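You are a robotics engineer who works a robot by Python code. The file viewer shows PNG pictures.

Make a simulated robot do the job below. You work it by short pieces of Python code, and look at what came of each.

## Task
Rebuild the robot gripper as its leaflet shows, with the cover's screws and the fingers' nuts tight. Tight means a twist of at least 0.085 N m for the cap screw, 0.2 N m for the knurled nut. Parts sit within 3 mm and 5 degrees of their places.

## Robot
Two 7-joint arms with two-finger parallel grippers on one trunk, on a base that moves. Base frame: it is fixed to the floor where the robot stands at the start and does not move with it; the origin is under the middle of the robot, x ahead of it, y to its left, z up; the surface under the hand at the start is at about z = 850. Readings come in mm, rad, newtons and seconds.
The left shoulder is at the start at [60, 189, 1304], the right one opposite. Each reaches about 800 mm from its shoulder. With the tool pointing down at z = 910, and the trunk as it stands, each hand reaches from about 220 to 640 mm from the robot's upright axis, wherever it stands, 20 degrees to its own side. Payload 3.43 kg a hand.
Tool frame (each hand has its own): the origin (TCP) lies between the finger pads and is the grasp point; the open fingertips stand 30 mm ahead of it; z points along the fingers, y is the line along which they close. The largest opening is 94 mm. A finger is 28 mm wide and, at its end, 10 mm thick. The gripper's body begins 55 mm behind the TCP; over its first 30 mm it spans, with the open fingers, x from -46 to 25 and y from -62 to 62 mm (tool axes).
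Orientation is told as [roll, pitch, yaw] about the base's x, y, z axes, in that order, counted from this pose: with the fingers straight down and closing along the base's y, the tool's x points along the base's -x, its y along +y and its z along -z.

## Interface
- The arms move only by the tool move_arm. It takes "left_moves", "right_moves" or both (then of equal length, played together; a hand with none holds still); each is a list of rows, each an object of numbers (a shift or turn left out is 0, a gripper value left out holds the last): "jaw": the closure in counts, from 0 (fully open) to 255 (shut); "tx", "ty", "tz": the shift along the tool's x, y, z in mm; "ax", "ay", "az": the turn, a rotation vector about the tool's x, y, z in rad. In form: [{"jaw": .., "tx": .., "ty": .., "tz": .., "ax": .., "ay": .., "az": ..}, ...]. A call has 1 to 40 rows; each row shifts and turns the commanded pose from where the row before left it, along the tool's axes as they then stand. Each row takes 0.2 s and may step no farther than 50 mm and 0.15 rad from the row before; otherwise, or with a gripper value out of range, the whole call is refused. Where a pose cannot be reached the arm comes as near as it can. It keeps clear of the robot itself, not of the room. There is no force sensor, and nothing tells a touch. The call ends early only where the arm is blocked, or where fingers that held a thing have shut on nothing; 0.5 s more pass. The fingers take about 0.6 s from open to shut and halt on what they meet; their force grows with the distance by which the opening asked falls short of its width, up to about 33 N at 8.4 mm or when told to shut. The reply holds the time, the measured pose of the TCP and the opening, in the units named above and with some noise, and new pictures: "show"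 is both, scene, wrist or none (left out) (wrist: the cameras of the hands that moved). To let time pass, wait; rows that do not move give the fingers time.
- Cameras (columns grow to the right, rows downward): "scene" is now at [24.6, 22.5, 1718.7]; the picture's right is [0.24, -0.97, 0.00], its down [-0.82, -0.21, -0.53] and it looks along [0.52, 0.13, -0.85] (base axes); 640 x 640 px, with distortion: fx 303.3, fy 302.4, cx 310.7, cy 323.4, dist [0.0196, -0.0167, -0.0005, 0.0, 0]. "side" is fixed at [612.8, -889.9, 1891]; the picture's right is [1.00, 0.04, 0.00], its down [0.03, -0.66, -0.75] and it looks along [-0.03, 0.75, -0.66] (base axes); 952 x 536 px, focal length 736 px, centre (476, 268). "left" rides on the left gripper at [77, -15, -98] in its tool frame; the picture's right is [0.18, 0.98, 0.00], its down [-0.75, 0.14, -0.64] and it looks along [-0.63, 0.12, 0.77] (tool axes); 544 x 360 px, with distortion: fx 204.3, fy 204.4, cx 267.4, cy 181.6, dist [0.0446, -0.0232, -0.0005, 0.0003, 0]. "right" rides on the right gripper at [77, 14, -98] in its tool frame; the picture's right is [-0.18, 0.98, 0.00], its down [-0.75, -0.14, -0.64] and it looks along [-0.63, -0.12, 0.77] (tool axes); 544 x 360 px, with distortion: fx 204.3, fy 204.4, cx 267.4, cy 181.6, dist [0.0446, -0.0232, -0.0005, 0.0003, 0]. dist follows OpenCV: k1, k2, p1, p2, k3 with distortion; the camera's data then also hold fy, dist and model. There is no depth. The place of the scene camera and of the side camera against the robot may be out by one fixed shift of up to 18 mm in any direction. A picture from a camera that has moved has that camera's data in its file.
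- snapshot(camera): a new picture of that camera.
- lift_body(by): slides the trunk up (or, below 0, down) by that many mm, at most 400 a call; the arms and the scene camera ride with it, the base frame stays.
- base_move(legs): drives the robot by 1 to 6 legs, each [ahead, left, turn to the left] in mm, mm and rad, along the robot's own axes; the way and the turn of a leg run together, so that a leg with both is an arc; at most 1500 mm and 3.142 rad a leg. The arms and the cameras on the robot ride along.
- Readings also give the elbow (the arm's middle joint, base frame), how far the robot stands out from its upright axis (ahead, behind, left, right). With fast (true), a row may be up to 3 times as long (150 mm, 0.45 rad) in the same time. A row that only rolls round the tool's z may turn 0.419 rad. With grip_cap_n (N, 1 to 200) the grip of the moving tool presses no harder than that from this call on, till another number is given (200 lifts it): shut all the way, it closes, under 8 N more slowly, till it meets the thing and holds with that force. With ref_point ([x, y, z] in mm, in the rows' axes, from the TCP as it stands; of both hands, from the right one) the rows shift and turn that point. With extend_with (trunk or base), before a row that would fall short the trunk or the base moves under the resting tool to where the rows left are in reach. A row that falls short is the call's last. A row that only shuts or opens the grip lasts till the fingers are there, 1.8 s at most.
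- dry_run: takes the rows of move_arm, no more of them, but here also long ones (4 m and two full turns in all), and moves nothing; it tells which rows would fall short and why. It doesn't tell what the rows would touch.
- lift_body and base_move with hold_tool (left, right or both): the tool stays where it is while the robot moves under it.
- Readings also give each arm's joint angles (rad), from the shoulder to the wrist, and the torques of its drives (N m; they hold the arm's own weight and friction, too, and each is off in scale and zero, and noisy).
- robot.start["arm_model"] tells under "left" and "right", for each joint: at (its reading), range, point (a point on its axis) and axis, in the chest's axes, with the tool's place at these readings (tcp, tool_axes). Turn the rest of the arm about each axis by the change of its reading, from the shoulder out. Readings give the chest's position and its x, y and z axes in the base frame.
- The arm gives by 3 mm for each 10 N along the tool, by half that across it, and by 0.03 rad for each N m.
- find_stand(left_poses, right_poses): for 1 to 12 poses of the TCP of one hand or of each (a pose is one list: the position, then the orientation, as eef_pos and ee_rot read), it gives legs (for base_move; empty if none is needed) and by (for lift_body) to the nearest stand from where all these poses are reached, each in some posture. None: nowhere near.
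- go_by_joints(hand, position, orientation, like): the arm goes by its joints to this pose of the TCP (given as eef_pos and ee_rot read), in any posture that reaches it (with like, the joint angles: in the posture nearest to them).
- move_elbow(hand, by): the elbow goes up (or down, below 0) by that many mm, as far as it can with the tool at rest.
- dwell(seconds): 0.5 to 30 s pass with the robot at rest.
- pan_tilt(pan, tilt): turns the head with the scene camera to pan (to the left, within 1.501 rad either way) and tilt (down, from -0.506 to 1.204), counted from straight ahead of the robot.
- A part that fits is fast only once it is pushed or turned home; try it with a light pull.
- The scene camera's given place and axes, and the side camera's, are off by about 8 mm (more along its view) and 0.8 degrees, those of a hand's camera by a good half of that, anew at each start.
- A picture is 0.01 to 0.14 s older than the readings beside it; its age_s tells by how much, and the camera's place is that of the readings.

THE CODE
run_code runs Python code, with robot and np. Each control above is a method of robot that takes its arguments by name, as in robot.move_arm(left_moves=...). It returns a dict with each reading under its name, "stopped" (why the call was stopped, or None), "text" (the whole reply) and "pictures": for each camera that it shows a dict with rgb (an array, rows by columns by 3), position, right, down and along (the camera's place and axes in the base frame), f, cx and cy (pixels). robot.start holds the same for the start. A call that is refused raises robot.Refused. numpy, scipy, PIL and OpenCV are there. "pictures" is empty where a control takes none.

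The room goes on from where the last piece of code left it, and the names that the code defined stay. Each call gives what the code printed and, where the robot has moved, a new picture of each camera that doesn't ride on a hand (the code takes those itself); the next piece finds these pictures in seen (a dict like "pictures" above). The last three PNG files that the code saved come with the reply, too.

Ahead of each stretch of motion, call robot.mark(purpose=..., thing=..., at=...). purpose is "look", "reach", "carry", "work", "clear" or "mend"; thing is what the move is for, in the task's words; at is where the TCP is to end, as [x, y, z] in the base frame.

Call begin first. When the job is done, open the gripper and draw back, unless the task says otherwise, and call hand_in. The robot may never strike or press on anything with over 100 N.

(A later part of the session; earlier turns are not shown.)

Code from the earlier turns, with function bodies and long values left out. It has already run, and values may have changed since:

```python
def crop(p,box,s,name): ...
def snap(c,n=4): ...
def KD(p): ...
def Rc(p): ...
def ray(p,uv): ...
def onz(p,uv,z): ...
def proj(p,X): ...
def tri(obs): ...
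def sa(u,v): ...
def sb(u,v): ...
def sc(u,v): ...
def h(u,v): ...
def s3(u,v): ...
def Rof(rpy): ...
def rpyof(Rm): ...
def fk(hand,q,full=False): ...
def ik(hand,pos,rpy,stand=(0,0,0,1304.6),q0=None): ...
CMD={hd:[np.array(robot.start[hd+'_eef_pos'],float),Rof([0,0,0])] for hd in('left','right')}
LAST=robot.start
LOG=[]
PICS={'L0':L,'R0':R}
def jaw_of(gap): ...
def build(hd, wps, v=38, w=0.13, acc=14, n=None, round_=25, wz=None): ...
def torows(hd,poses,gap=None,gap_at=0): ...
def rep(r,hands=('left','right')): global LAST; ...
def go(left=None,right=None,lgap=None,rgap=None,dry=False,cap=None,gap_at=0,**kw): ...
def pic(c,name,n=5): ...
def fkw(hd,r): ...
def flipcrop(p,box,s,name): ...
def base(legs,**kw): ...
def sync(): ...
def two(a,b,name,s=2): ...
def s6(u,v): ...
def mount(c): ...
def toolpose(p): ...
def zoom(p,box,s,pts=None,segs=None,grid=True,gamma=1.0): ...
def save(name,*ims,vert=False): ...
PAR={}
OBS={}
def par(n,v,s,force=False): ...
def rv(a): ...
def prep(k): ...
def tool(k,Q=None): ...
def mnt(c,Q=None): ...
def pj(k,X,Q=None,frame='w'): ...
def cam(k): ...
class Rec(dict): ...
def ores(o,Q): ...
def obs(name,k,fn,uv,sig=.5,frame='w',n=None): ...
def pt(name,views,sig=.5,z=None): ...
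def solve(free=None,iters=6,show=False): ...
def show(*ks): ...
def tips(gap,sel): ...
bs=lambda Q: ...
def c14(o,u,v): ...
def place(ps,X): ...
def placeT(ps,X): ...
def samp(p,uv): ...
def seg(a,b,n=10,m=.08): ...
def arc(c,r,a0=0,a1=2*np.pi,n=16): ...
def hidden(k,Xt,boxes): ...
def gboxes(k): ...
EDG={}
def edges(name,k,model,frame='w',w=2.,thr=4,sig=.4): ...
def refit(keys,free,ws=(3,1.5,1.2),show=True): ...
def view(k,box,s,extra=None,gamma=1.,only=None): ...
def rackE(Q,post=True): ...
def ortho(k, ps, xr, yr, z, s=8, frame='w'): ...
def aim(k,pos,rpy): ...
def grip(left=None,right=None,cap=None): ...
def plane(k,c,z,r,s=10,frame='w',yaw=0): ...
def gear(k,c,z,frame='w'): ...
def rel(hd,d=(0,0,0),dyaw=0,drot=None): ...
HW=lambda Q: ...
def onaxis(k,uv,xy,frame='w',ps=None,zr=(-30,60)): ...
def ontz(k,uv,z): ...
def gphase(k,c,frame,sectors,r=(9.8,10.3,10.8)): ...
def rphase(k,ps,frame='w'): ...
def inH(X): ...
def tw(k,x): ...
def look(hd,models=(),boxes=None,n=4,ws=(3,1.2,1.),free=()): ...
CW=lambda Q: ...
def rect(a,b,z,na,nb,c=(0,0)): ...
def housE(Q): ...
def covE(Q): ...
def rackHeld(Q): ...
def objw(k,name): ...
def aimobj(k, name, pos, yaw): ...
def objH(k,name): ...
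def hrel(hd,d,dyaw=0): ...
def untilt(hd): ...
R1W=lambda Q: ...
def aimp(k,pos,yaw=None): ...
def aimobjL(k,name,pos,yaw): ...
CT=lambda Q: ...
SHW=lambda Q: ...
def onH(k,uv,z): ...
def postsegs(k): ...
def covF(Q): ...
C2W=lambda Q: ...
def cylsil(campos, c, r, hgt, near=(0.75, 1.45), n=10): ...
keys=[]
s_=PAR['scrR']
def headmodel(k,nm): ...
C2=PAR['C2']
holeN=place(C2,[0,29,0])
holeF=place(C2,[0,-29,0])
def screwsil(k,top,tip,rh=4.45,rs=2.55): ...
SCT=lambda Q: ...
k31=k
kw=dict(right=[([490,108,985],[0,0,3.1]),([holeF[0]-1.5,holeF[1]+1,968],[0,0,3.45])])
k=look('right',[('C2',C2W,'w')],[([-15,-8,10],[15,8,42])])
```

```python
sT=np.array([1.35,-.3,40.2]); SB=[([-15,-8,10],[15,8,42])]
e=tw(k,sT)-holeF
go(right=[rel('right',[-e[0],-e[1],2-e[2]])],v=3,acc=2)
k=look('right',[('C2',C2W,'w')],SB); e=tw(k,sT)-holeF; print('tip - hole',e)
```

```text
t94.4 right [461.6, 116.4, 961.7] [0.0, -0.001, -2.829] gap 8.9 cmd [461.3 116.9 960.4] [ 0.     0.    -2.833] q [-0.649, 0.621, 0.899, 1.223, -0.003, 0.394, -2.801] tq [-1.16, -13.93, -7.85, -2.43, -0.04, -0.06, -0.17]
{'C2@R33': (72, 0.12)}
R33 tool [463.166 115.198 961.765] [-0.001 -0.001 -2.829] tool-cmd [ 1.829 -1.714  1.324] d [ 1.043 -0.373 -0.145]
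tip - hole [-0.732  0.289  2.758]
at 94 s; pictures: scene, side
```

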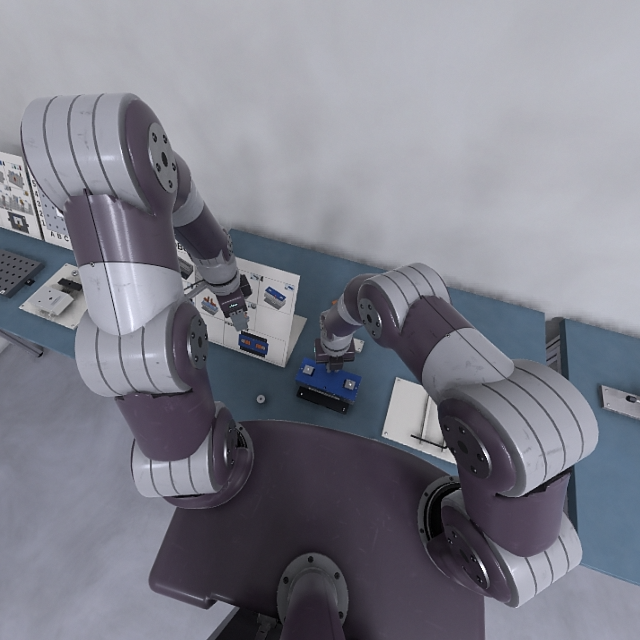

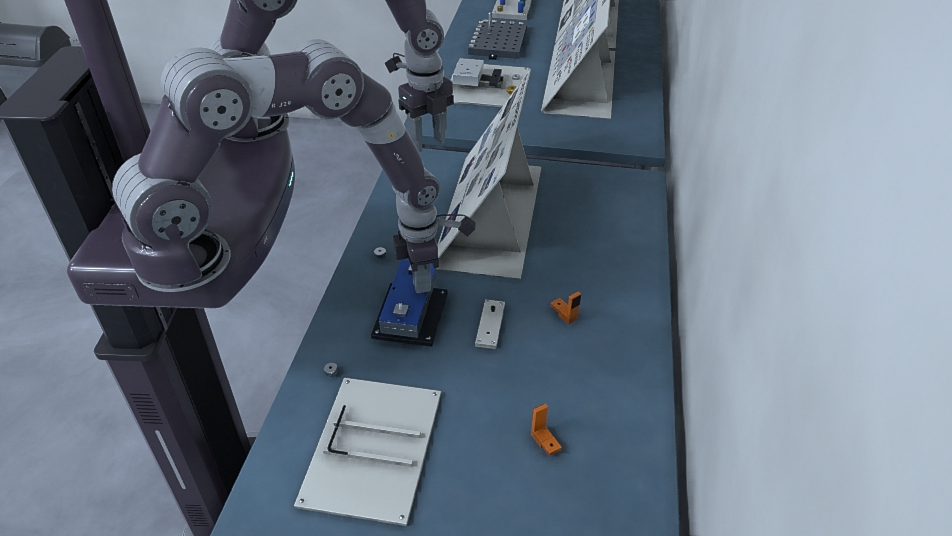

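```python
go(right=[rel('right',[.6,-.25,-1.2]),rel('right',[.6,-.25,-4.3])],v=1.2,acc=1,round_=.2)
k=look('right',[('C2',C2W,'w')],SB); e=tw(k,sT)-holeF; print('tip - hole',e)
save('a.png',view(k,(235,115,290,160),10,gamma=.7,extra=[pj(k,arc(PAR['sTop'],4.3,n=30)[:,0],frame='t')]))
```

```text
t95.7 right [462.2, 116.3, 956.1] [-0.001, -0.001, -2.829] gap 8.9 cmd [461.9 116.7 956.1] [ 0.     0.    -2.833] q [-0.648, 0.637, 0.899, 1.215, -0.002, 0.389, -2.803] tq [-0.79, -13.73, -8.05, -2.43, -0.09, -0.22, -0.23]
{'C2@R34': (71, 0.15)}
R34 tool [463.56  114.829 956.909] [-0.    -0.001 -2.829] tool-cmd [ 1.623 -1.833  0.768] d [ 1.067 -0.415 -0.042]
tip - hole [-0.335 -0.098 -2.098]
at 96 s; pictures: scene, side, a.png
```

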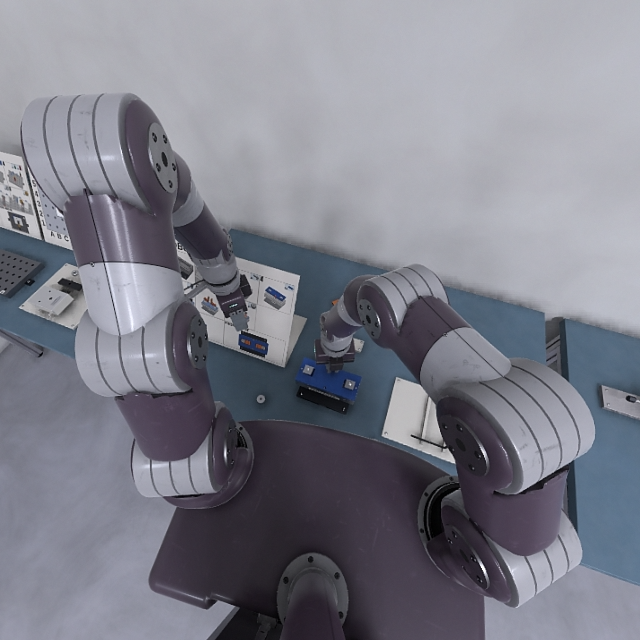

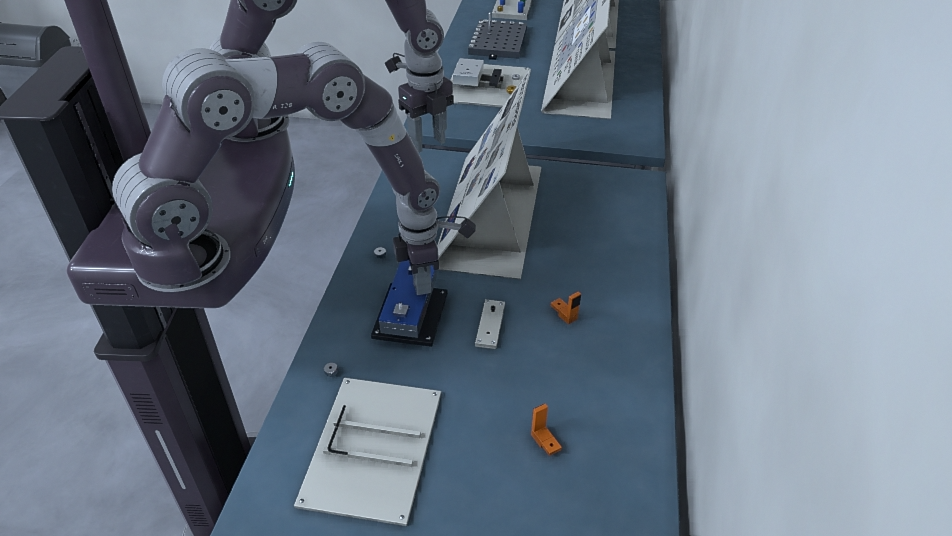

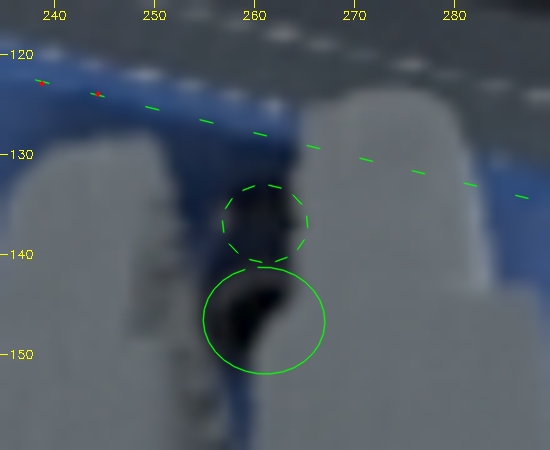

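```python
go(right=[rel('right',[.2,0,-4.6])],v=1.3,acc=1)
k=look('right',[('C2',C2W,'w')],SB); e=tw(k,sT)-holeF; print('tip - hole',e)
save('a.png',view(k,(235,115,290,160),10,gamma=.6,extra=[pj(k,arc(PAR['sTop'],4.3,n=30)[:,0],frame='t')]))
```

```text
t96.9 right [463.6, 114.5, 953.6] [0.001, 0.005, -2.829] gap 8.9 cmd [462.1 116.7 951.5] [ 0.     0.    -2.833] q [-0.646, 0.646, 0.901, 1.21, -0.002, 0.382, -2.805] tq [-0.93, -11.29, -5.97, -1.32, -0.19, 0.07, -0.17]
{'C2@R35': (69, 0.2)}
R35 tool [463.938 114.6   954.582] [-0.     0.003 -2.829] tool-cmd [ 1.801 -2.062  3.041] d [ 0.5   -0.652  0.867]
tip - hole [ 0.199 -0.282 -4.42 ]
at 97 s; pictures: scene, side, a.png
```

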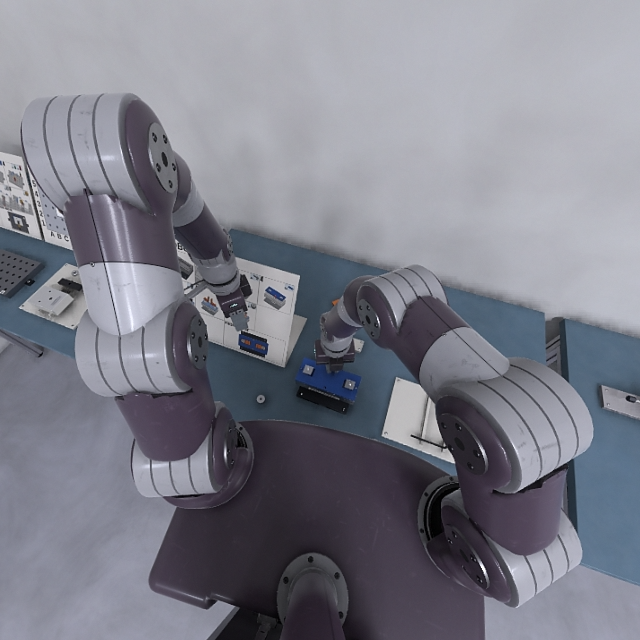

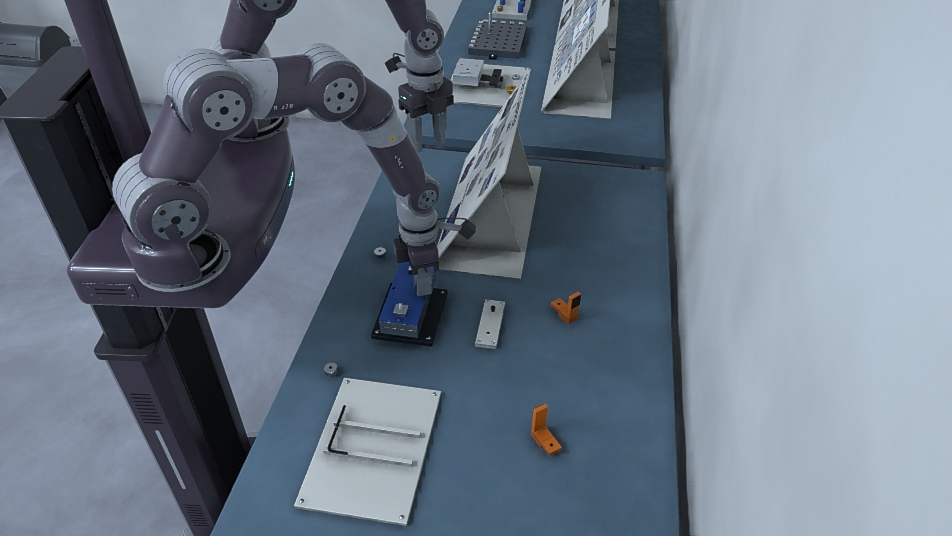

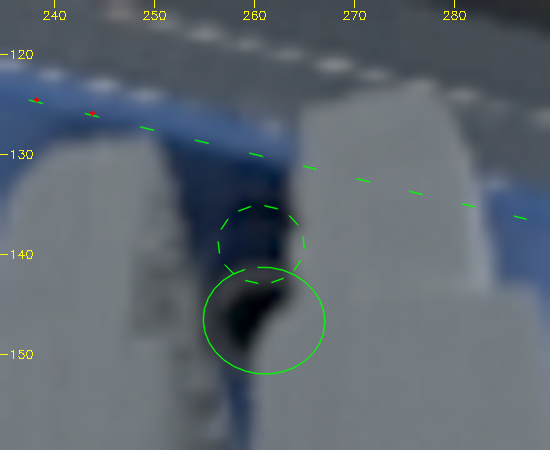

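```python
def turn(hd,ang,dz=0,ref=None,step=.41,gap=None,dry=False,shift=(0,0),cap=None,fast=False):
    # ang>0: clockwise seen from above; dz>0: down; ref: the axis in tool x,y; shift: world xy
    n=int(np.ceil(abs(ang)/step))+1; wts=np.ones(n); wts[[0,-1]]=.5; wts/=wts.sum()
    p,Rm=CMD[hd]; r=np.r_[ref if ref is not None else (0,0),0.]; c=p+Rm@r; ax=Rm[:,2]; poses=[]
    for u in np.cumsum(wts):
        Rq=Rm@rv([0,0,ang*u]); poses.append((c-Rq@r+u*(dz*ax+np.r_[shift,0]),Rq))
    rows=[{a:b for a,b in row.items() if abs(b)>1e-7 or a=='jaw'} for row in torows(hd,poses,gap)]
    args={hd+'_moves':rows}
    if fast: args['fast']=True
    if dry: print(rows[1],robot.dry_run(**{hd+'_moves':rows})['text']); return
    if cap: args['grip_cap_n']=cap
    r_=robot.move_arm(**args); CMD[hd]=list(poses[-1]); return rep(r_,[hd])
robot.mark(purpose='work',thing='cap screw',at=[*holeF[:2],949])
turn('right',5.6,.7,ref=(1.1,0),dry=True)
try: turn('right',5.6,.7,ref=(1.1,0),step=.35)
except robot.Refused as ex:
    print('refused',ex); turn('right',5.6,.7,ref=(1.1,0),step=.3,fast=True)
k=look('right',[('C2',C2W,'w')],SB); e=tw(k,sT)-holeF; print('tip - hole',e)
save('a.png',view(k,(235,115,290,160),10,gamma=.6,extra=[pj(k,arc(PAR['sTop'],4.3,n=30)[:,0],frame='t')]))
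```

```text
{'tx': 0.086833, 'ty': -0.42836, 'tz': 0.05, 'az': 0.4} every row is in reach
t100.6 right [464.0, 115.1, 951.1] [0.004, 0.001, -2.145] gap 8.7 cmd [462.6 116.1 950.8] [ 0.    0.   -2.15] q [-0.646, 0.651, 0.902, 1.199, -0.01, 0.387, 2.801] tq [-1.63, -12.51, -7.41, -2.43, -0.09, -0.69, -0.14]
{'C2@R36': (68, 0.17)}
R36 tool [464.466 114.179 953.656] [ 0.003 -0.    -2.144] tool-cmd [ 1.883 -1.896  2.815] d [ 0.501 -0.389  1.833]
tip - hole [-0.008 -0.223 -5.351]
at 101 s; pictures: scene, side, a.png
```

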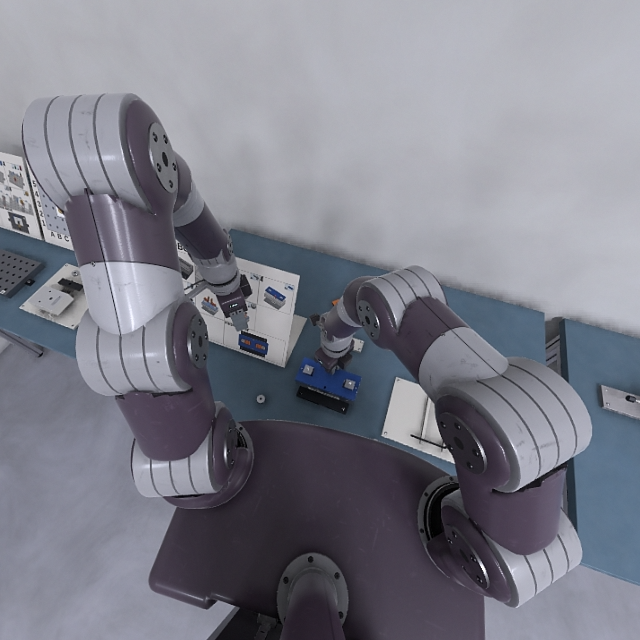

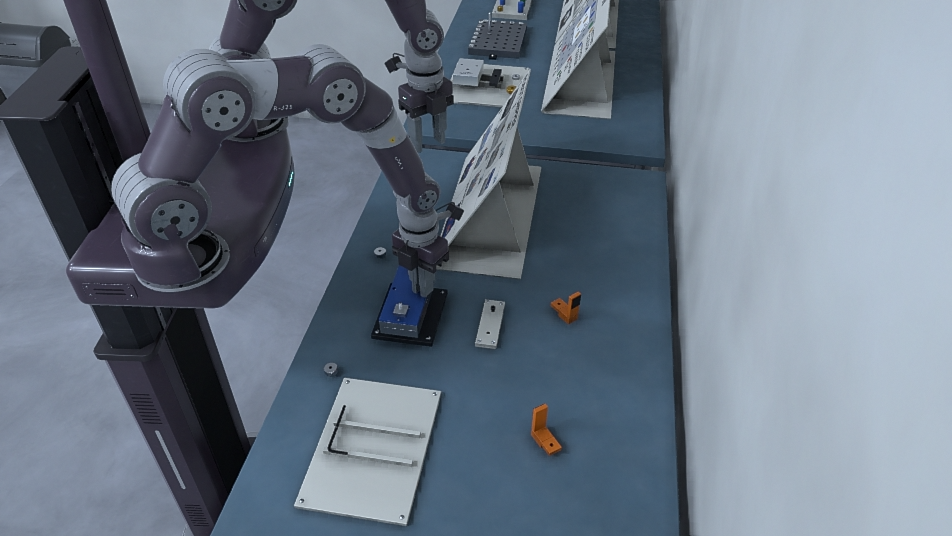

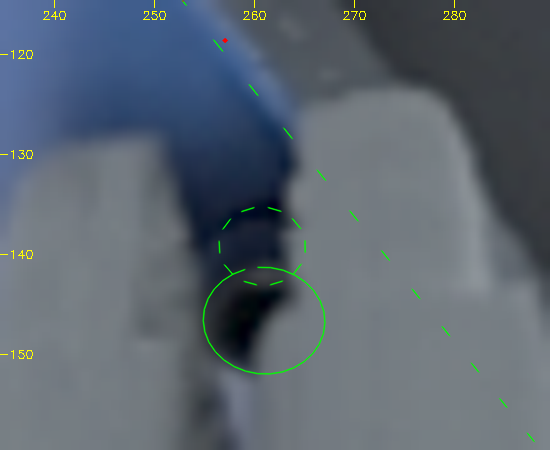

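```python
def wind(hd,ang,dz=0,shift=(0,0),gap=16,step=.38):
    n=int(np.ceil(abs(ang)/step))+1; wts=np.ones(n); wts[[0,-1]]=.5; wts/=wts.sum()
    p,Rm=CMD[hd]; ax=Rm[:,2]; up=min(dz,0)
    poses=[(p+up*ax*.3,Rm),(p+up*ax,Rm)]+[(p+up*ax+u*((dz-up)*ax+np.r_[shift,0]),Rm@rv([0,0,ang*u])) for u in np.cumsum(wts)]
    r_=robot.move_arm(**{hd+'_moves':torows(hd,poses,gap)}); CMD[hd]=list(poses[-1]); return rep(r_,[hd])
sh_=(CMD['right'][1]@[1.1,0,0])[:2]
wind('right',-5.7,dz=-1.8,shift=sh_,gap=18)
k=look('right',[('C2',C2W,'w')])
par('pR',[-60,0,13.6,0],[1,1,.6,.01]); par('pL',[60,0,13.6,0],[1,1,.6,.01]); par('pw',[11.95],.1)
PW=lambda Q:place(Q['H'],np.concatenate([place(Q[n],rect(Q['pw'][0],Q['pw'][0],0,8,8)) for n in('pR','pL')]))
ks=['R28']+['R%d'%i for i in range(32,38)]
for kk in ks: edges('P',kk,PW,sig=.4,thr=15)
refit(['P@'+kk for kk in ks]+['C2@'+kk for kk in ks],['pR','pL','pw','C2']+['d_'+kk for kk in ks],ws=(1.5,1.2),show=False); solve(iters=3)
show('pR','pL','C2','m_right','cv'); holeN=place(PAR['C2'],[0,29,0]); holeF=place(PAR['C2'],[0,-29,0])
for kk in ks[3:]: print(kk,tool(kk)[0]-holeF,PAR['d_'+kk][:3])
def circ(k,c,r): return pj(k,arc(c,r,0,2*np.pi*31/30,n=31)[:,0])
save('a.png',view(k,(120,70,400,210),4),zoom(PICS[k],(240,120,285,165),12,gamma=.55,segs=[circ(k,holeF+[0,0,10.5],4.4)]))
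```

```text
t105.2 right [464.9, 116.3, 954.1] [0.005, -0.003, -2.72] gap 17.6 cmd [463.2 117.  952.6] [ 0.     0.    -2.733] q [-0.648, 0.66, 0.887, 1.203, -0.009, 0.396, -2.906] tq [-0.97, -13.87, -8.17, -2.2, -0.04, -0.07, -0.12]
{'C2@R37': (74, 0.2)}
R37 tool [465.553 115.789 954.409] [ 0.005 -0.004 -2.721] tool-cmd [ 2.368 -1.207  1.768] d [ 0.853  0.003 -0.184]
pR [-60.0397  -0.1637  13.8332  -0.0031] sd [0.224 0.232 0.311 0.005]
pL [59.5295 -0.0587 13.816  -0.0017] sd [0.25  0.232 0.307 0.003]
C2 [436.025 119.551 918.628   1.443] sd [0.195 0.194 0.334 0.001]
m_right [-3.5557  3.8578 -4.3819  0.0004 -0.0035  0.0034] sd [0.184 0.145 0.312 0.001 0.001 0.001]
cv [84.546 35.785 57.814 14.814 12.47  28.864  3.174 78.756  2.55 ] sd [0.154 0.064 0.116 0.046 0.047 0.089 0.052 0.269 0.2  ]
R34 [-1.726 -0.774 37.834] [ 0.571 -0.155 -0.489]
R35 [-1.301 -0.94  35.577] [ 0.05  -0.329  0.489]
R36 [-0.849 -1.522 34.577] [-0.024 -0.227  1.382]
R37 [ 0.367  0.255 35.403] [ 0.456  0.333 -0.562]
at 105 s; pictures: scene, side, a.png
```

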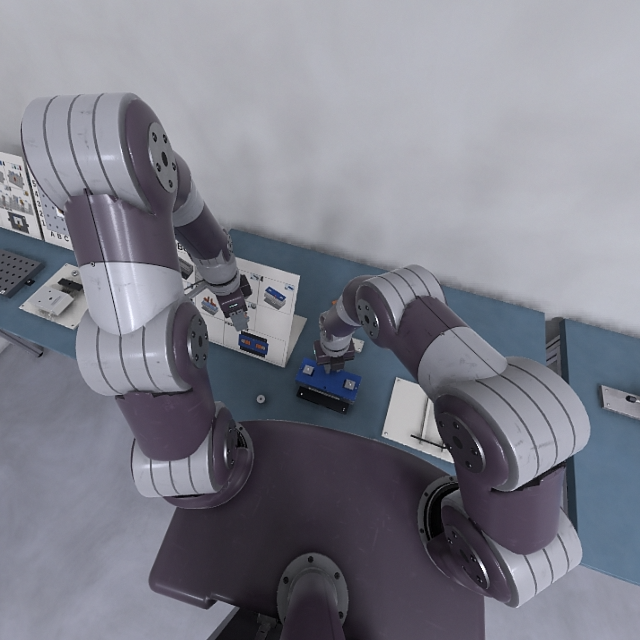

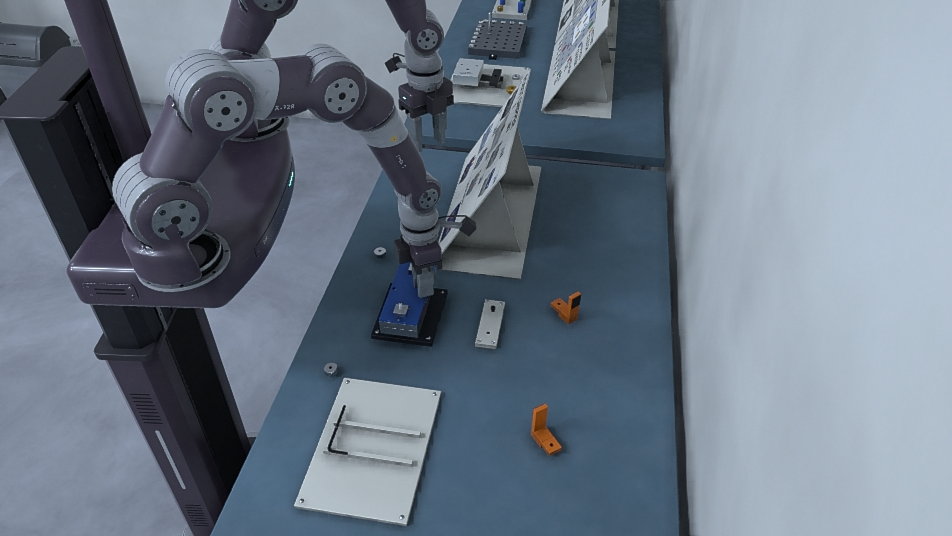

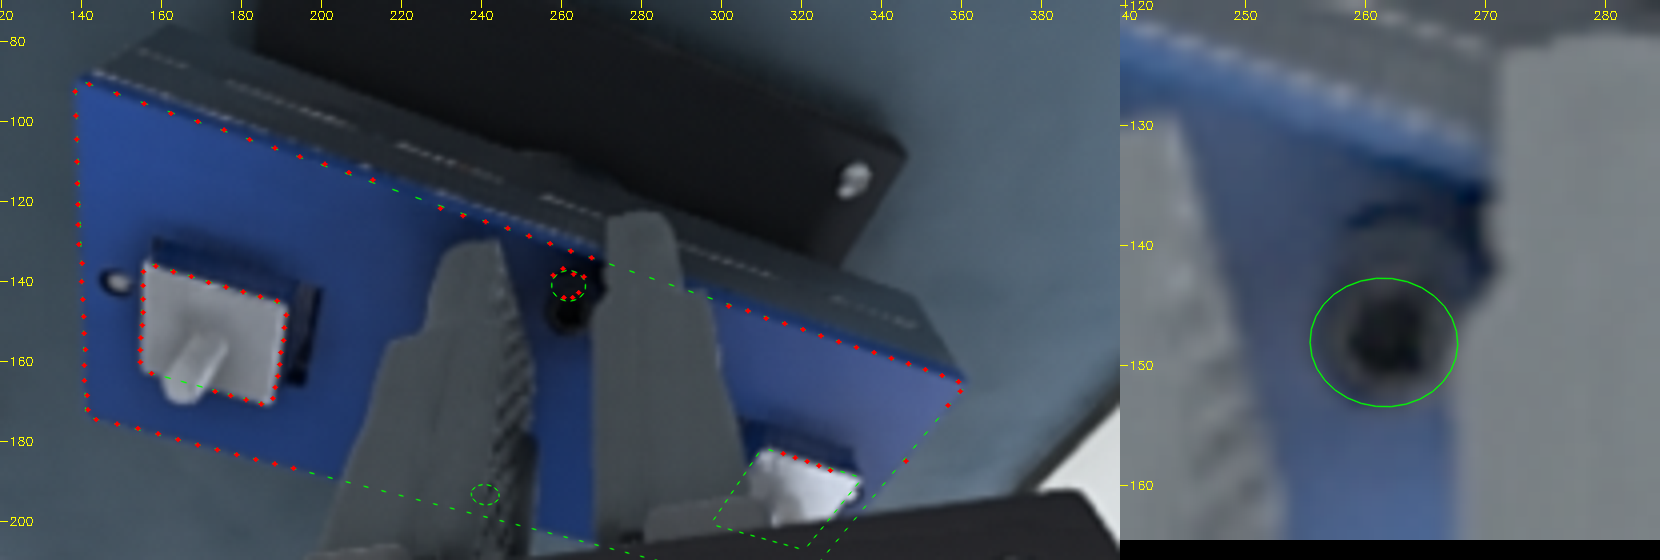

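```python
def covG(Q): return rect(Q['cv'][0],Q['cv'][1],0,42,18)
C3W=lambda Q:place(Q['C2'],covG(Q))
LM=[('C2',C3W,'w'),('P',PW,'w')]
import io,contextlib
def qlook(hd,models=LM,boxes=None,**kw):
    with contextlib.redirect_stdout(io.StringIO()): return look(hd,models,boxes,**kw)
def darkspot(k,uv,r=3.2,s=3.5):
    u,v=np.meshgrid(np.arange(-s,s+.01,.1),np.arange(-s,s+.01,.1)); c=np.stack([u,v],-1)+uv
    t=np.linspace(0,2*np.pi,12,endpoint=False); ring=np.c_[np.cos(t),.9*np.sin(t)]
    f=lambda rr:samp(PICS[k],c[:,:,None]+rr*ring)[...,:2].mean((-1,-2))
    sc_=(f(.3*r)+f(.7*r))/2-f(1.35*r); i=np.unravel_index(sc_.argmin(),sc_.shape); return c[i]
def headz(k,hole,guess):
    uv=darkspot(k,pj(k,hole+[0,0,guess])[0],s=2.5); return onaxis(k,uv,(0,0),ps=np.r_[hole,0],zr=(0,30))
print('head',headz(k,holeF,10.3))
def tipoff(k,hole): return (hole+[0,0,tool(k)[0][2]-hole[2]-27]-tool(k)[0])@tool(k)[1]
def stroke(hd,k,hole,ang=5.7,dz=.75,cap=22):
    o=tipoff(k,hole); grip(**{hd:0},cap=cap)
    return turn(hd,ang,dz,ref=(o[0],0),step=.38,shift=(tool(k)[1]@[0,o[1],0])[:2]*.7),o
r,o=stroke('right',k,holeF)
k2=qlook('right',boxes=SB); print('after turn',tool(k2)[0]-holeF)
wind('right',-5.7,dz=.3,shift=(CMD['right'][1]@[o[0],0,0])[:2],gap=18)
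k=qlook('right'); print('hand',tool(k)[0]-holeF,'head',headz(k,holeF,9.6))
save('a.png',zoom(PICS[k],(240,120,285,165),10,gamma=.55,segs=[circ(k,holeF+[0,0,9.6],4.4)]))
```

```text
head (np.float64(11.55), np.float64(2.53))
t105.9 right [464.9, 115.9, 953.7] [0.0, 0.001, -2.725] gap 8.9 cmd [463.2 117.  952.6] [ 0.     0.    -2.733] q [-0.646, 0.653, 0.89, 1.208, -0.003, 0.387, -2.906] tq [-2.16, -14.15, -7.23, -1.86, -0.02, 0.04, -0.14]
t109.5 right [464.7, 116.9, 952.0] [0.003, 0.002, -2.148] gap 8.9 cmd [463.  117.2 951.9] [ 0.    0.   -2.15] q [-0.646, 0.654, 0.899, 1.197, -0.005, 0.386, 2.801] tq [-0.99, -12.91, -7.28, -1.92, -0.25, -0.13, -0.14]
after turn [ 0.307 -0.033 34.675]
t113.8 right [464.3, 117.0, 952.2] [0.001, 0.004, -2.721] gap 18.3 cmd [462.9 116.9 951.6] [ 0.     0.    -2.733] q [-0.646, 0.661, 0.881, 1.22, -0.002, 0.374, -2.913] tq [-1.57, -14.32, -7.63, -2.2, -0.15, -0.2, -0.16]
hand [-0.516 -0.225 33.94 ] head (np.float64(10.8), np.float64(2.54))
at 114 s; pictures: scene, side, a.png
```

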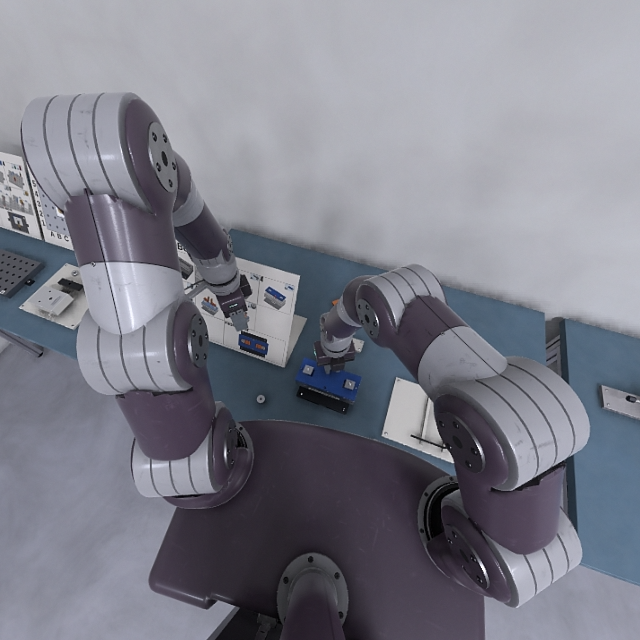

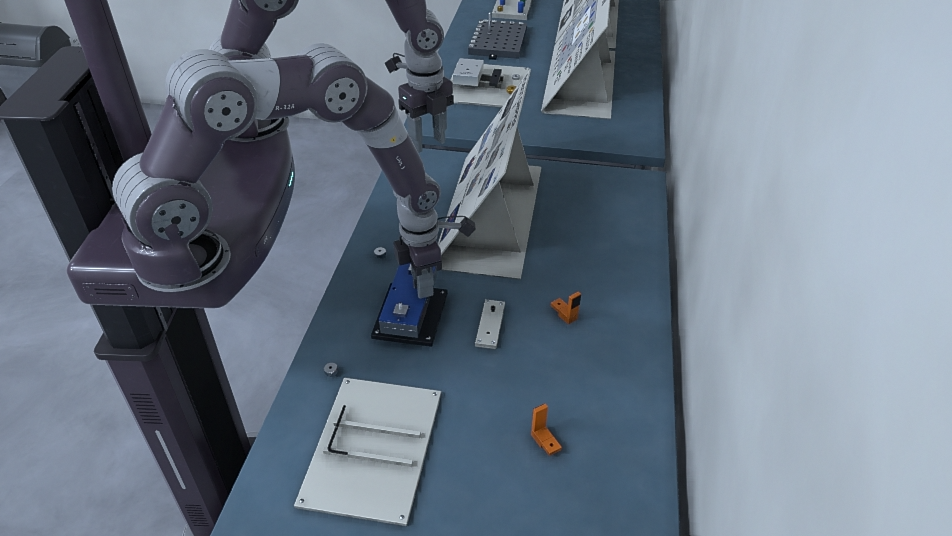

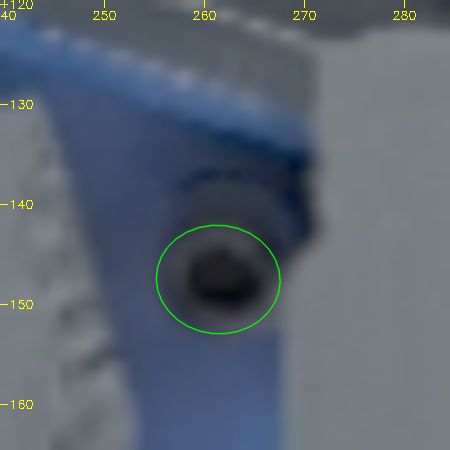

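```python
def darkspot(k,uv,r=3.2,s=3.5):
    u,v=np.meshgrid(np.arange(-.8,.81,.1),np.arange(-s,s+.01,.1)); c=np.stack([u,v],-1)+uv
    t=np.linspace(0,2*np.pi,12,endpoint=False); ring=np.c_[np.cos(t),.9*np.sin(t)]
    f=lambda rr:np.minimum(samp(PICS[k],c[:,:,None]+rr*ring)[...,:2].mean(-1),22).mean(-1)
    sc_=(f(.3*r)+f(.75*r))/2-f(1.3*r); i=np.unravel_index(sc_.argmin(),sc_.shape); return c[i]
print(headz('R37',holeF,10.3),headz(k,holeF,9.6))
def quiet(f,*a,**kw):
    with contextlib.redirect_stdout(io.StringIO()): r=f(*a,**kw)
    if LAST.get('stopped'): raise RuntimeError(LAST['stopped'])
    return r
OFFS=[tool(kk)[0]-PICS[kk]['cmd'][0] for kk in('R37',k)]
def cycle(k,hole,head,ang=5.7,lowest=1.7,cap=22):
    r,o=quiet(stroke,'right',k,hole,ang,cap=cap); tq=r['right_joint torques']; g=r['right_finger_gap']; ye=r['right_ee_rot'][2]-rpyof(CMD['right'][1])[2]
    k2=qlook('right',boxes=SB); head-=.8*ang/2/np.pi
    want=hole+[0,0,30+max(head-5,lowest)]-np.mean(OFFS[-3:],0); d=want-CMD['right'][0]
    quiet(wind,'right',-ang,dz=-d[2],shift=d[:2],gap=18)
    k3=qlook('right'); OFFS.append(tool(k3)[0]-PICS[k3]['cmd'][0])
    print(f't{LAST["t"]} gap',g,'tq',tq,'yawerr',round(ye,4),'sank',round(tool(k)[0][2]-tool(k2)[0][2],2),'| now',k3,tool(k3)[0]-hole,'head',round(head,2),*headz(k3,hole,head))
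    return k3,head
head=9.6
for i in range(3): k,head=cycle(k,holeF,head)
```

```text
(np.float64(10.4), np.float64(0.8)) (np.float64(9.85), np.float64(0.71))
t122.7 gap 8.4 tq [-0.24, -13.58, -8.01, -2.24, -0.22, -0.06, -0.05] yawerr 0.005 sank 0.76 | now R41 [ 0.772 -0.793 32.567] head 8.87 8.45 0.59
t131.4 gap 8.8 tq [-2.4, -12.95, -7.6, -2.33, 0.02, -0.26, -0.15] yawerr -0.001 sank 0.4 | now R43 [-0.849  0.293 32.327] head 8.15 8.4 0.51
t140.2 gap 9.0 tq [-1.19, -14.36, -9.07, -3.82, -0.04, -0.86, -0.21] yawerr 0.005 sank 0.74 | now R45 [ 0.197 -1.025 31.543] head 7.42 6.7 0.78
at 140 s; pictures: scene, side
```

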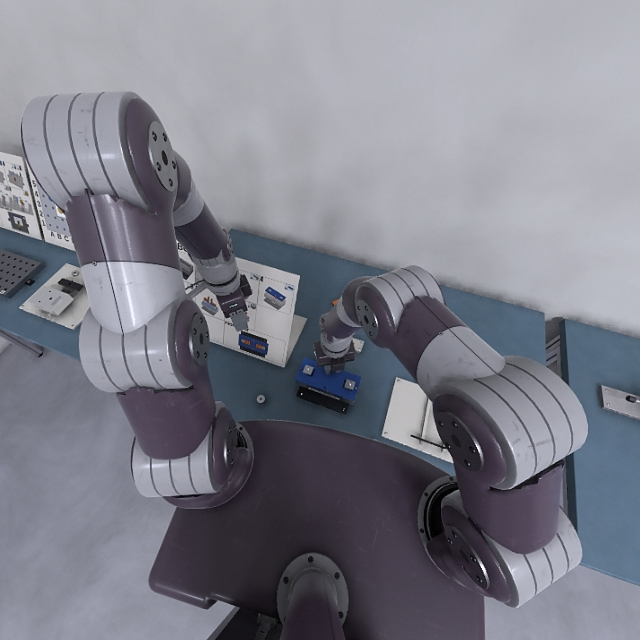

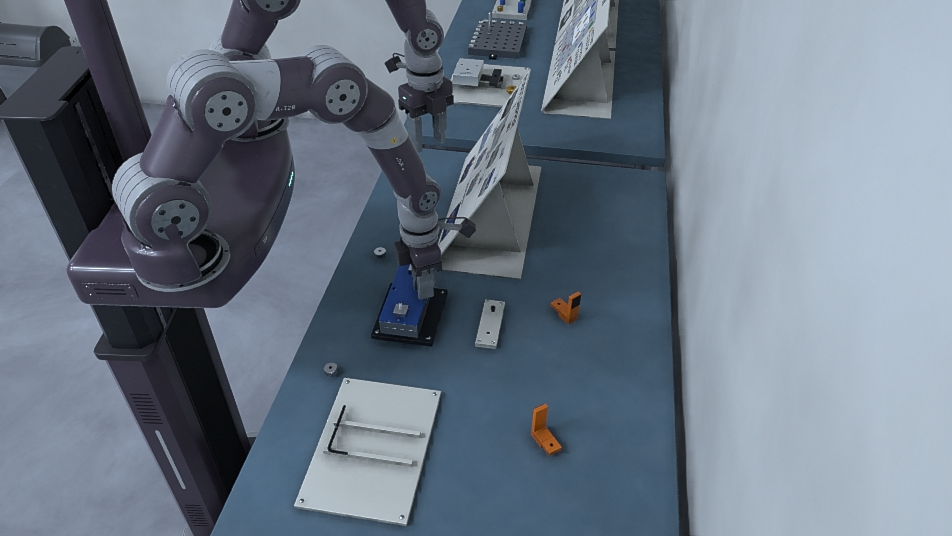

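```python
for i in range(2): k,head=cycle(k,holeF,head,lowest=1.9,cap=33)
save('a.png',*[zoom(PICS[kk],(245,128,280,160),12,gamma=.5) for kk in('R37','R43','R45','R47',k)])
```

```text
t149.0 gap 8.7 tq [-0.65, -13.61, -7.36, -2.21, -0.09, -0.31, -0.16] yawerr 0.004 sank 1.07 | now R47 [-0.604 -0.785 30.982] head 6.7 6.25 0.39
t157.3 gap 8.6 tq [-0.91, -12.46, -6.56, -2.19, -0.27, -0.51, -0.15] yawerr 0.005 sank 0.28 | now R49 [-0.3    0.292 31.177] head 5.97 6.5 0.31
at 157 s; pictures: scene, side
```

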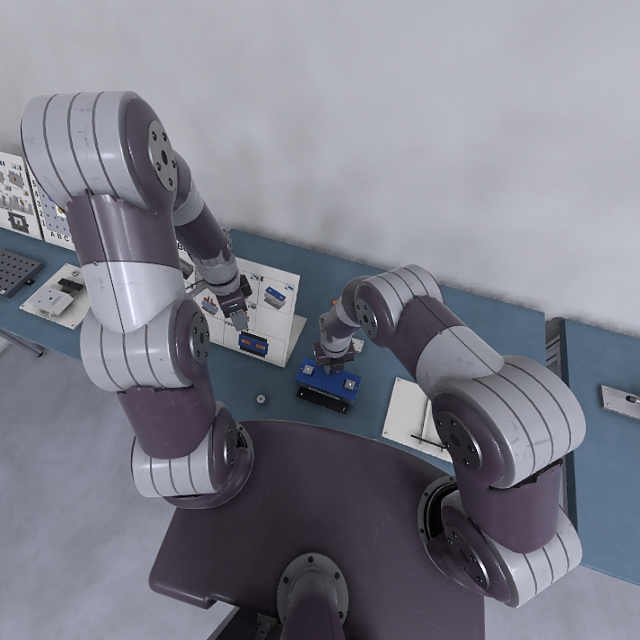

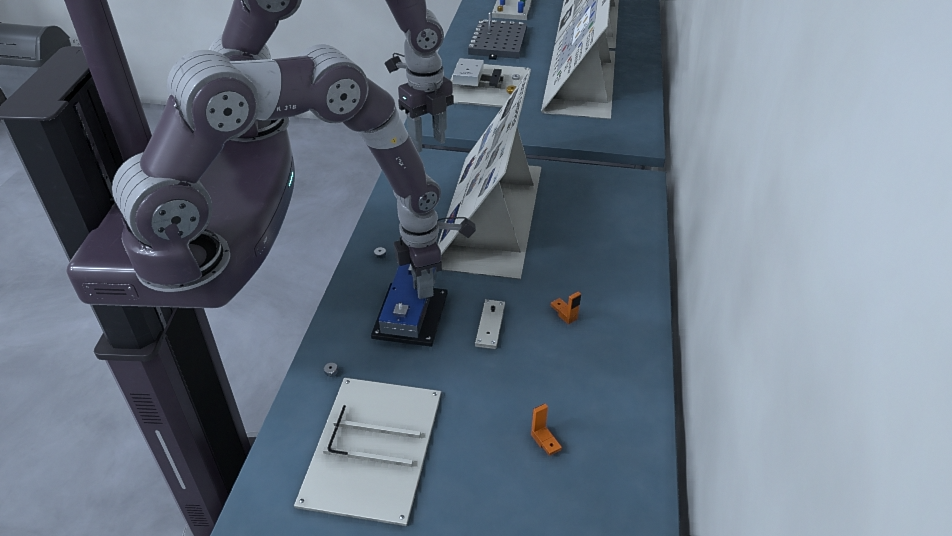

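View /workdir/runs/start0/a.png

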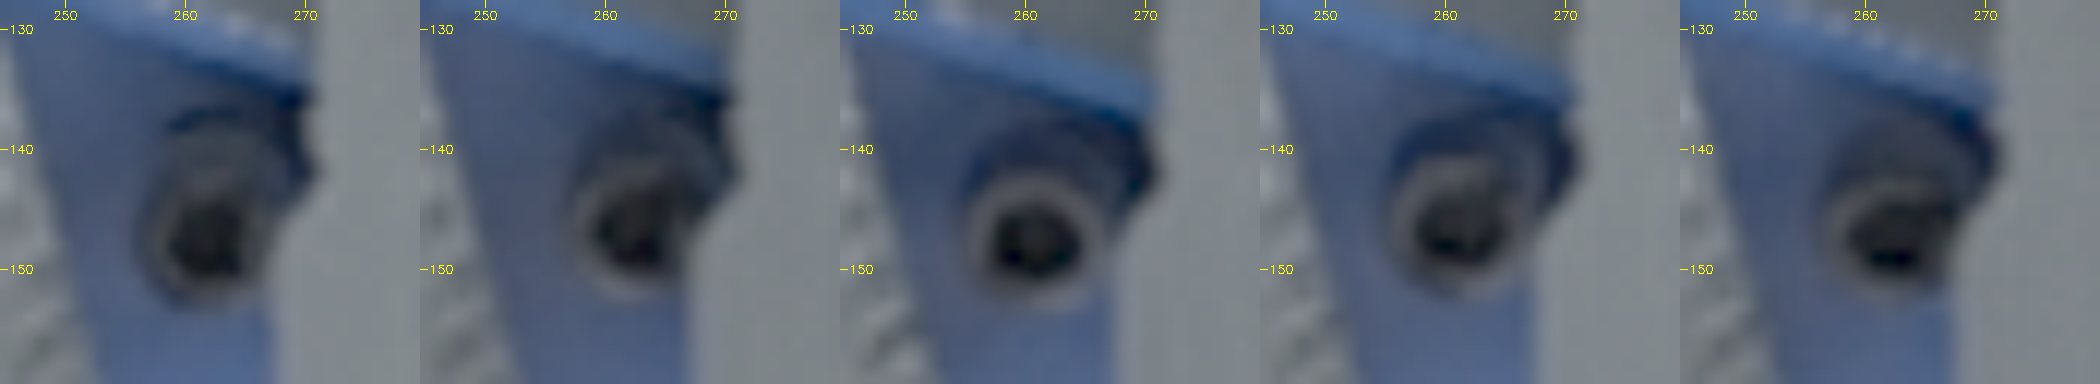

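```python
def tq7(hd,n=2):
    v=[LAST[hd+'_joint torques'][6]]
    for _ in range(n):
        r=robot.dwell(seconds=.5); quiet(rep,r); v.append(r[hd+'_joint torques'][6])
    return v
print('free J7',np.mean([l['right_joint torques'][6] for l in LOG]),np.std([l['right_joint torques'][6] for l in LOG]),'left',np.mean([l['left_joint torques'][6] for l in LOG]),np.std([l['left_joint torques'][6] for l in LOG]))
o=tipoff(k,holeF)
go(right=[rel('right',[0,0,.8])],rgap=13); grip(right=0,cap=200)
k1=qlook('right',boxes=SB); o=tipoff(k1,holeF); print(tool(k1)[0]-holeF,o)
turn('right',5.7,.6,ref=(o[0],0),step=.38)
k2=qlook('right',boxes=SB); print('sank',tool(k1)[0][2]-tool(k2)[0][2],tool(k2)[0]-holeF,tipoff(k2,holeF))
```

```text
free J7 -0.15113924050632913 0.04586682267399803 left -0.05215189873417721 0.055795079091486094
t158.0 right [463.1, 115.5, 949.8] [-0.004, 0.0, -2.723] gap 12.6 cmd [463.4 117.9 952. ] [ 0.     0.    -2.733] q [-0.646, 0.677, 0.867, 1.22, 0.009, 0.375, -2.922] tq [-1.45, -14.24, -7.91, -2.13, -0.08, -0.15, -0.09]
t158.6 right [464.7, 114.6, 949.8] [-0.003, -0.001, -2.73] gap 8.7 cmd [463.4 117.9 952. ] [ 0.     0.    -2.733] q [-0.644, 0.677, 0.866, 1.22, 0.005, 0.377, -2.911] tq [-1.69, -14.1, -8.62, -2.14, -0.04, -0.11, -0.1]
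[-0.207 -0.642 31.346] [ 0.504 -0.431 27.   ]
t162.2 right [465.0, 115.9, 950.2] [0.001, 0.007, -2.14] gap 8.9 cmd [463.6 117.6 951.4] [ 0.    0.   -2.15] q [-0.646, 0.67, 0.876, 1.22, 0.0, 0.365, 2.789] tq [-1.29, -14.18, -8.62, -2.36, 0.01, 0.42, -0.1]
sank -0.11312016649276302 [ 0.339 -0.068 31.459] [-0.307 -0.374 26.998]
at 162 s; pictures: scene, side
```

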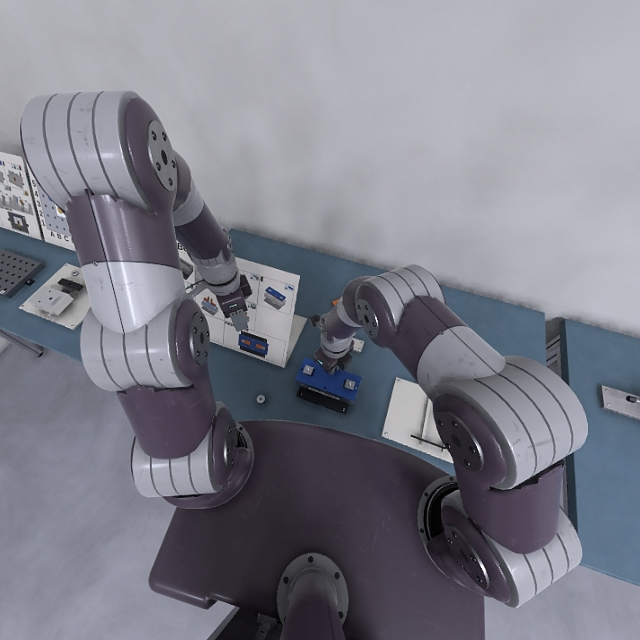

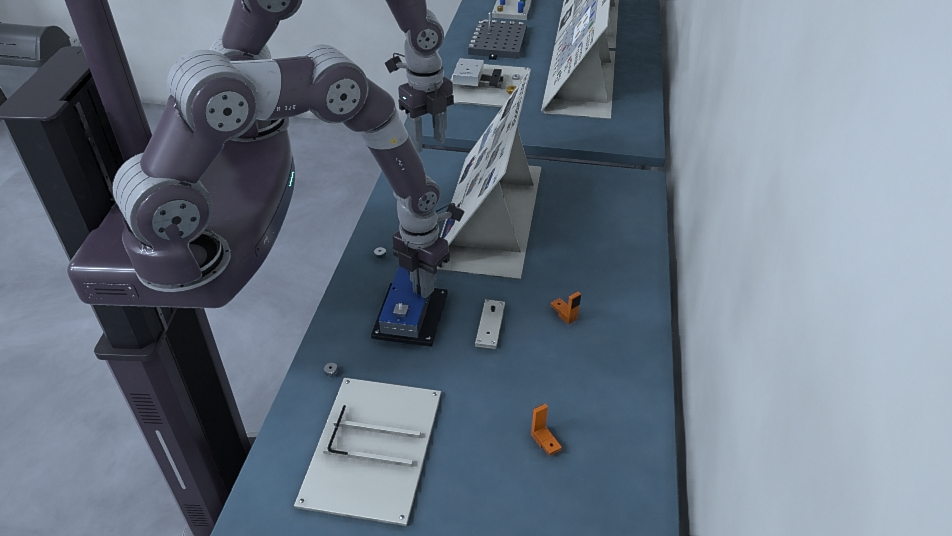

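```python
print(tq7('right',4),LAST['right_joint angles'],LAST['right_ee_rot'])
for l in LOG:
    q=l['right_joint angles']
    if q[6]>2.7: print(l['t'],round(q[0]+q[4]*np.cos(q[5])+q[6],4),l['right_joint torques'][6],l['right_ee_rot'][2])
save('a.png',*[zoom(PICS[kk],(248,130,272,156),14,gamma=.5) for kk in('R46','R48',k1,k2)])
```

```text
[-0.1, -0.14, -0.26, -0.09, -0.22] [-0.646, 0.67, 0.876, 1.22, 0.0, 0.367, 2.787] [0.002, 0.005, -2.138]
100.6 2.1457 -0.14 -2.145
109.5 2.1504 -0.14 -2.148
118.4 2.1466 -0.05 -2.145
127.1 2.1527 -0.15 -2.151
136.0 2.1454 -0.21 -2.145
144.6 2.149 -0.16 -2.146
153.1 2.1428 -0.15 -2.145
162.2 2.143 -0.1 -2.14
162.7 2.1411 -0.14 -2.14
163.2 2.141 -0.26 -2.138
163.7 2.141 -0.09 -2.138
164.2 2.141 -0.22 -2.138
at 164 s; pictures: scene, side, a.png
```

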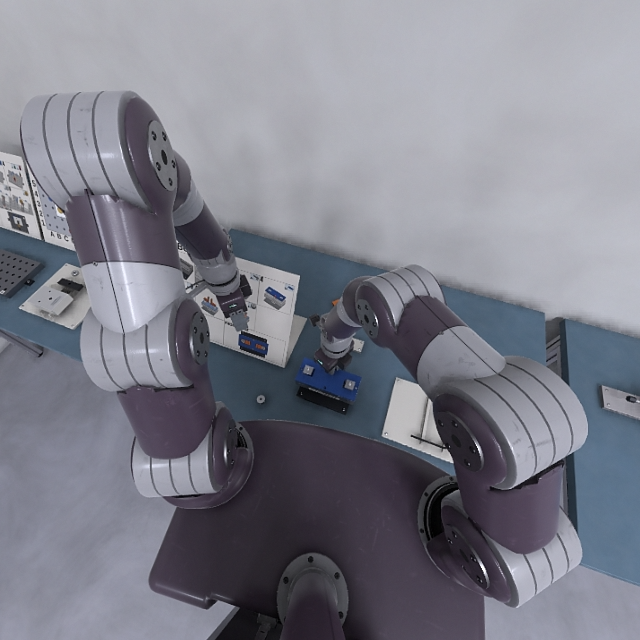

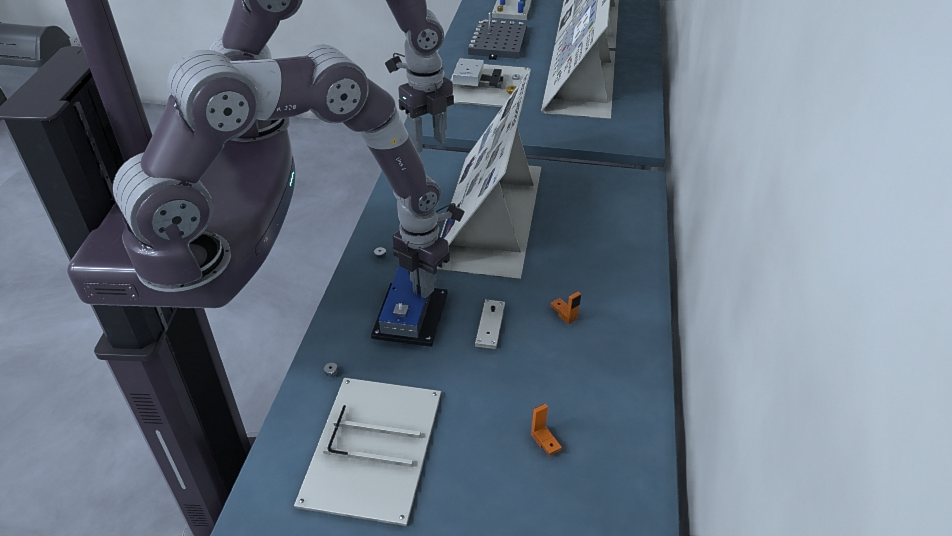

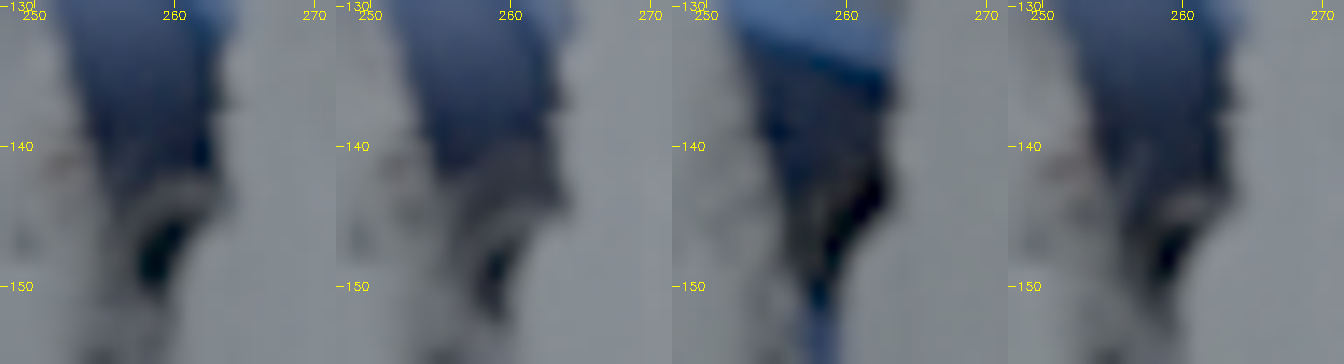

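```python
turn('right',.08,0,step=.02)
print(tq7('right',1))
turn('right',.08,0,step=.02)
print(tq7('right',1))
```

```text
t165.5 right [465.1, 115.9, 950.2] [0.001, -0.003, -2.222] gap 8.9 cmd [463.6 117.6 951.4] [ 0.    0.   -2.23] q [-0.646, 0.679, 0.869, 1.213, 0.0, 0.38, 2.869] tq [-2.07, -13.84, -8.14, -2.74, -0.04, -0.14, -0.14]
[-0.14, -0.19]
t167.2 right [465.2, 115.9, 950.2] [-0.003, 0.001, -2.3] gap 8.8 cmd [463.6 117.6 951.4] [ 0.    0.   -2.31] q [-0.644, 0.677, 0.871, 1.216, 0.005, 0.375, 2.941] tq [-1.94, -14.04, -7.2, -1.67, -0.03, 0.14, -0.08]
[-0.08, -0.14]
at 168 s; pictures: scene, side
```

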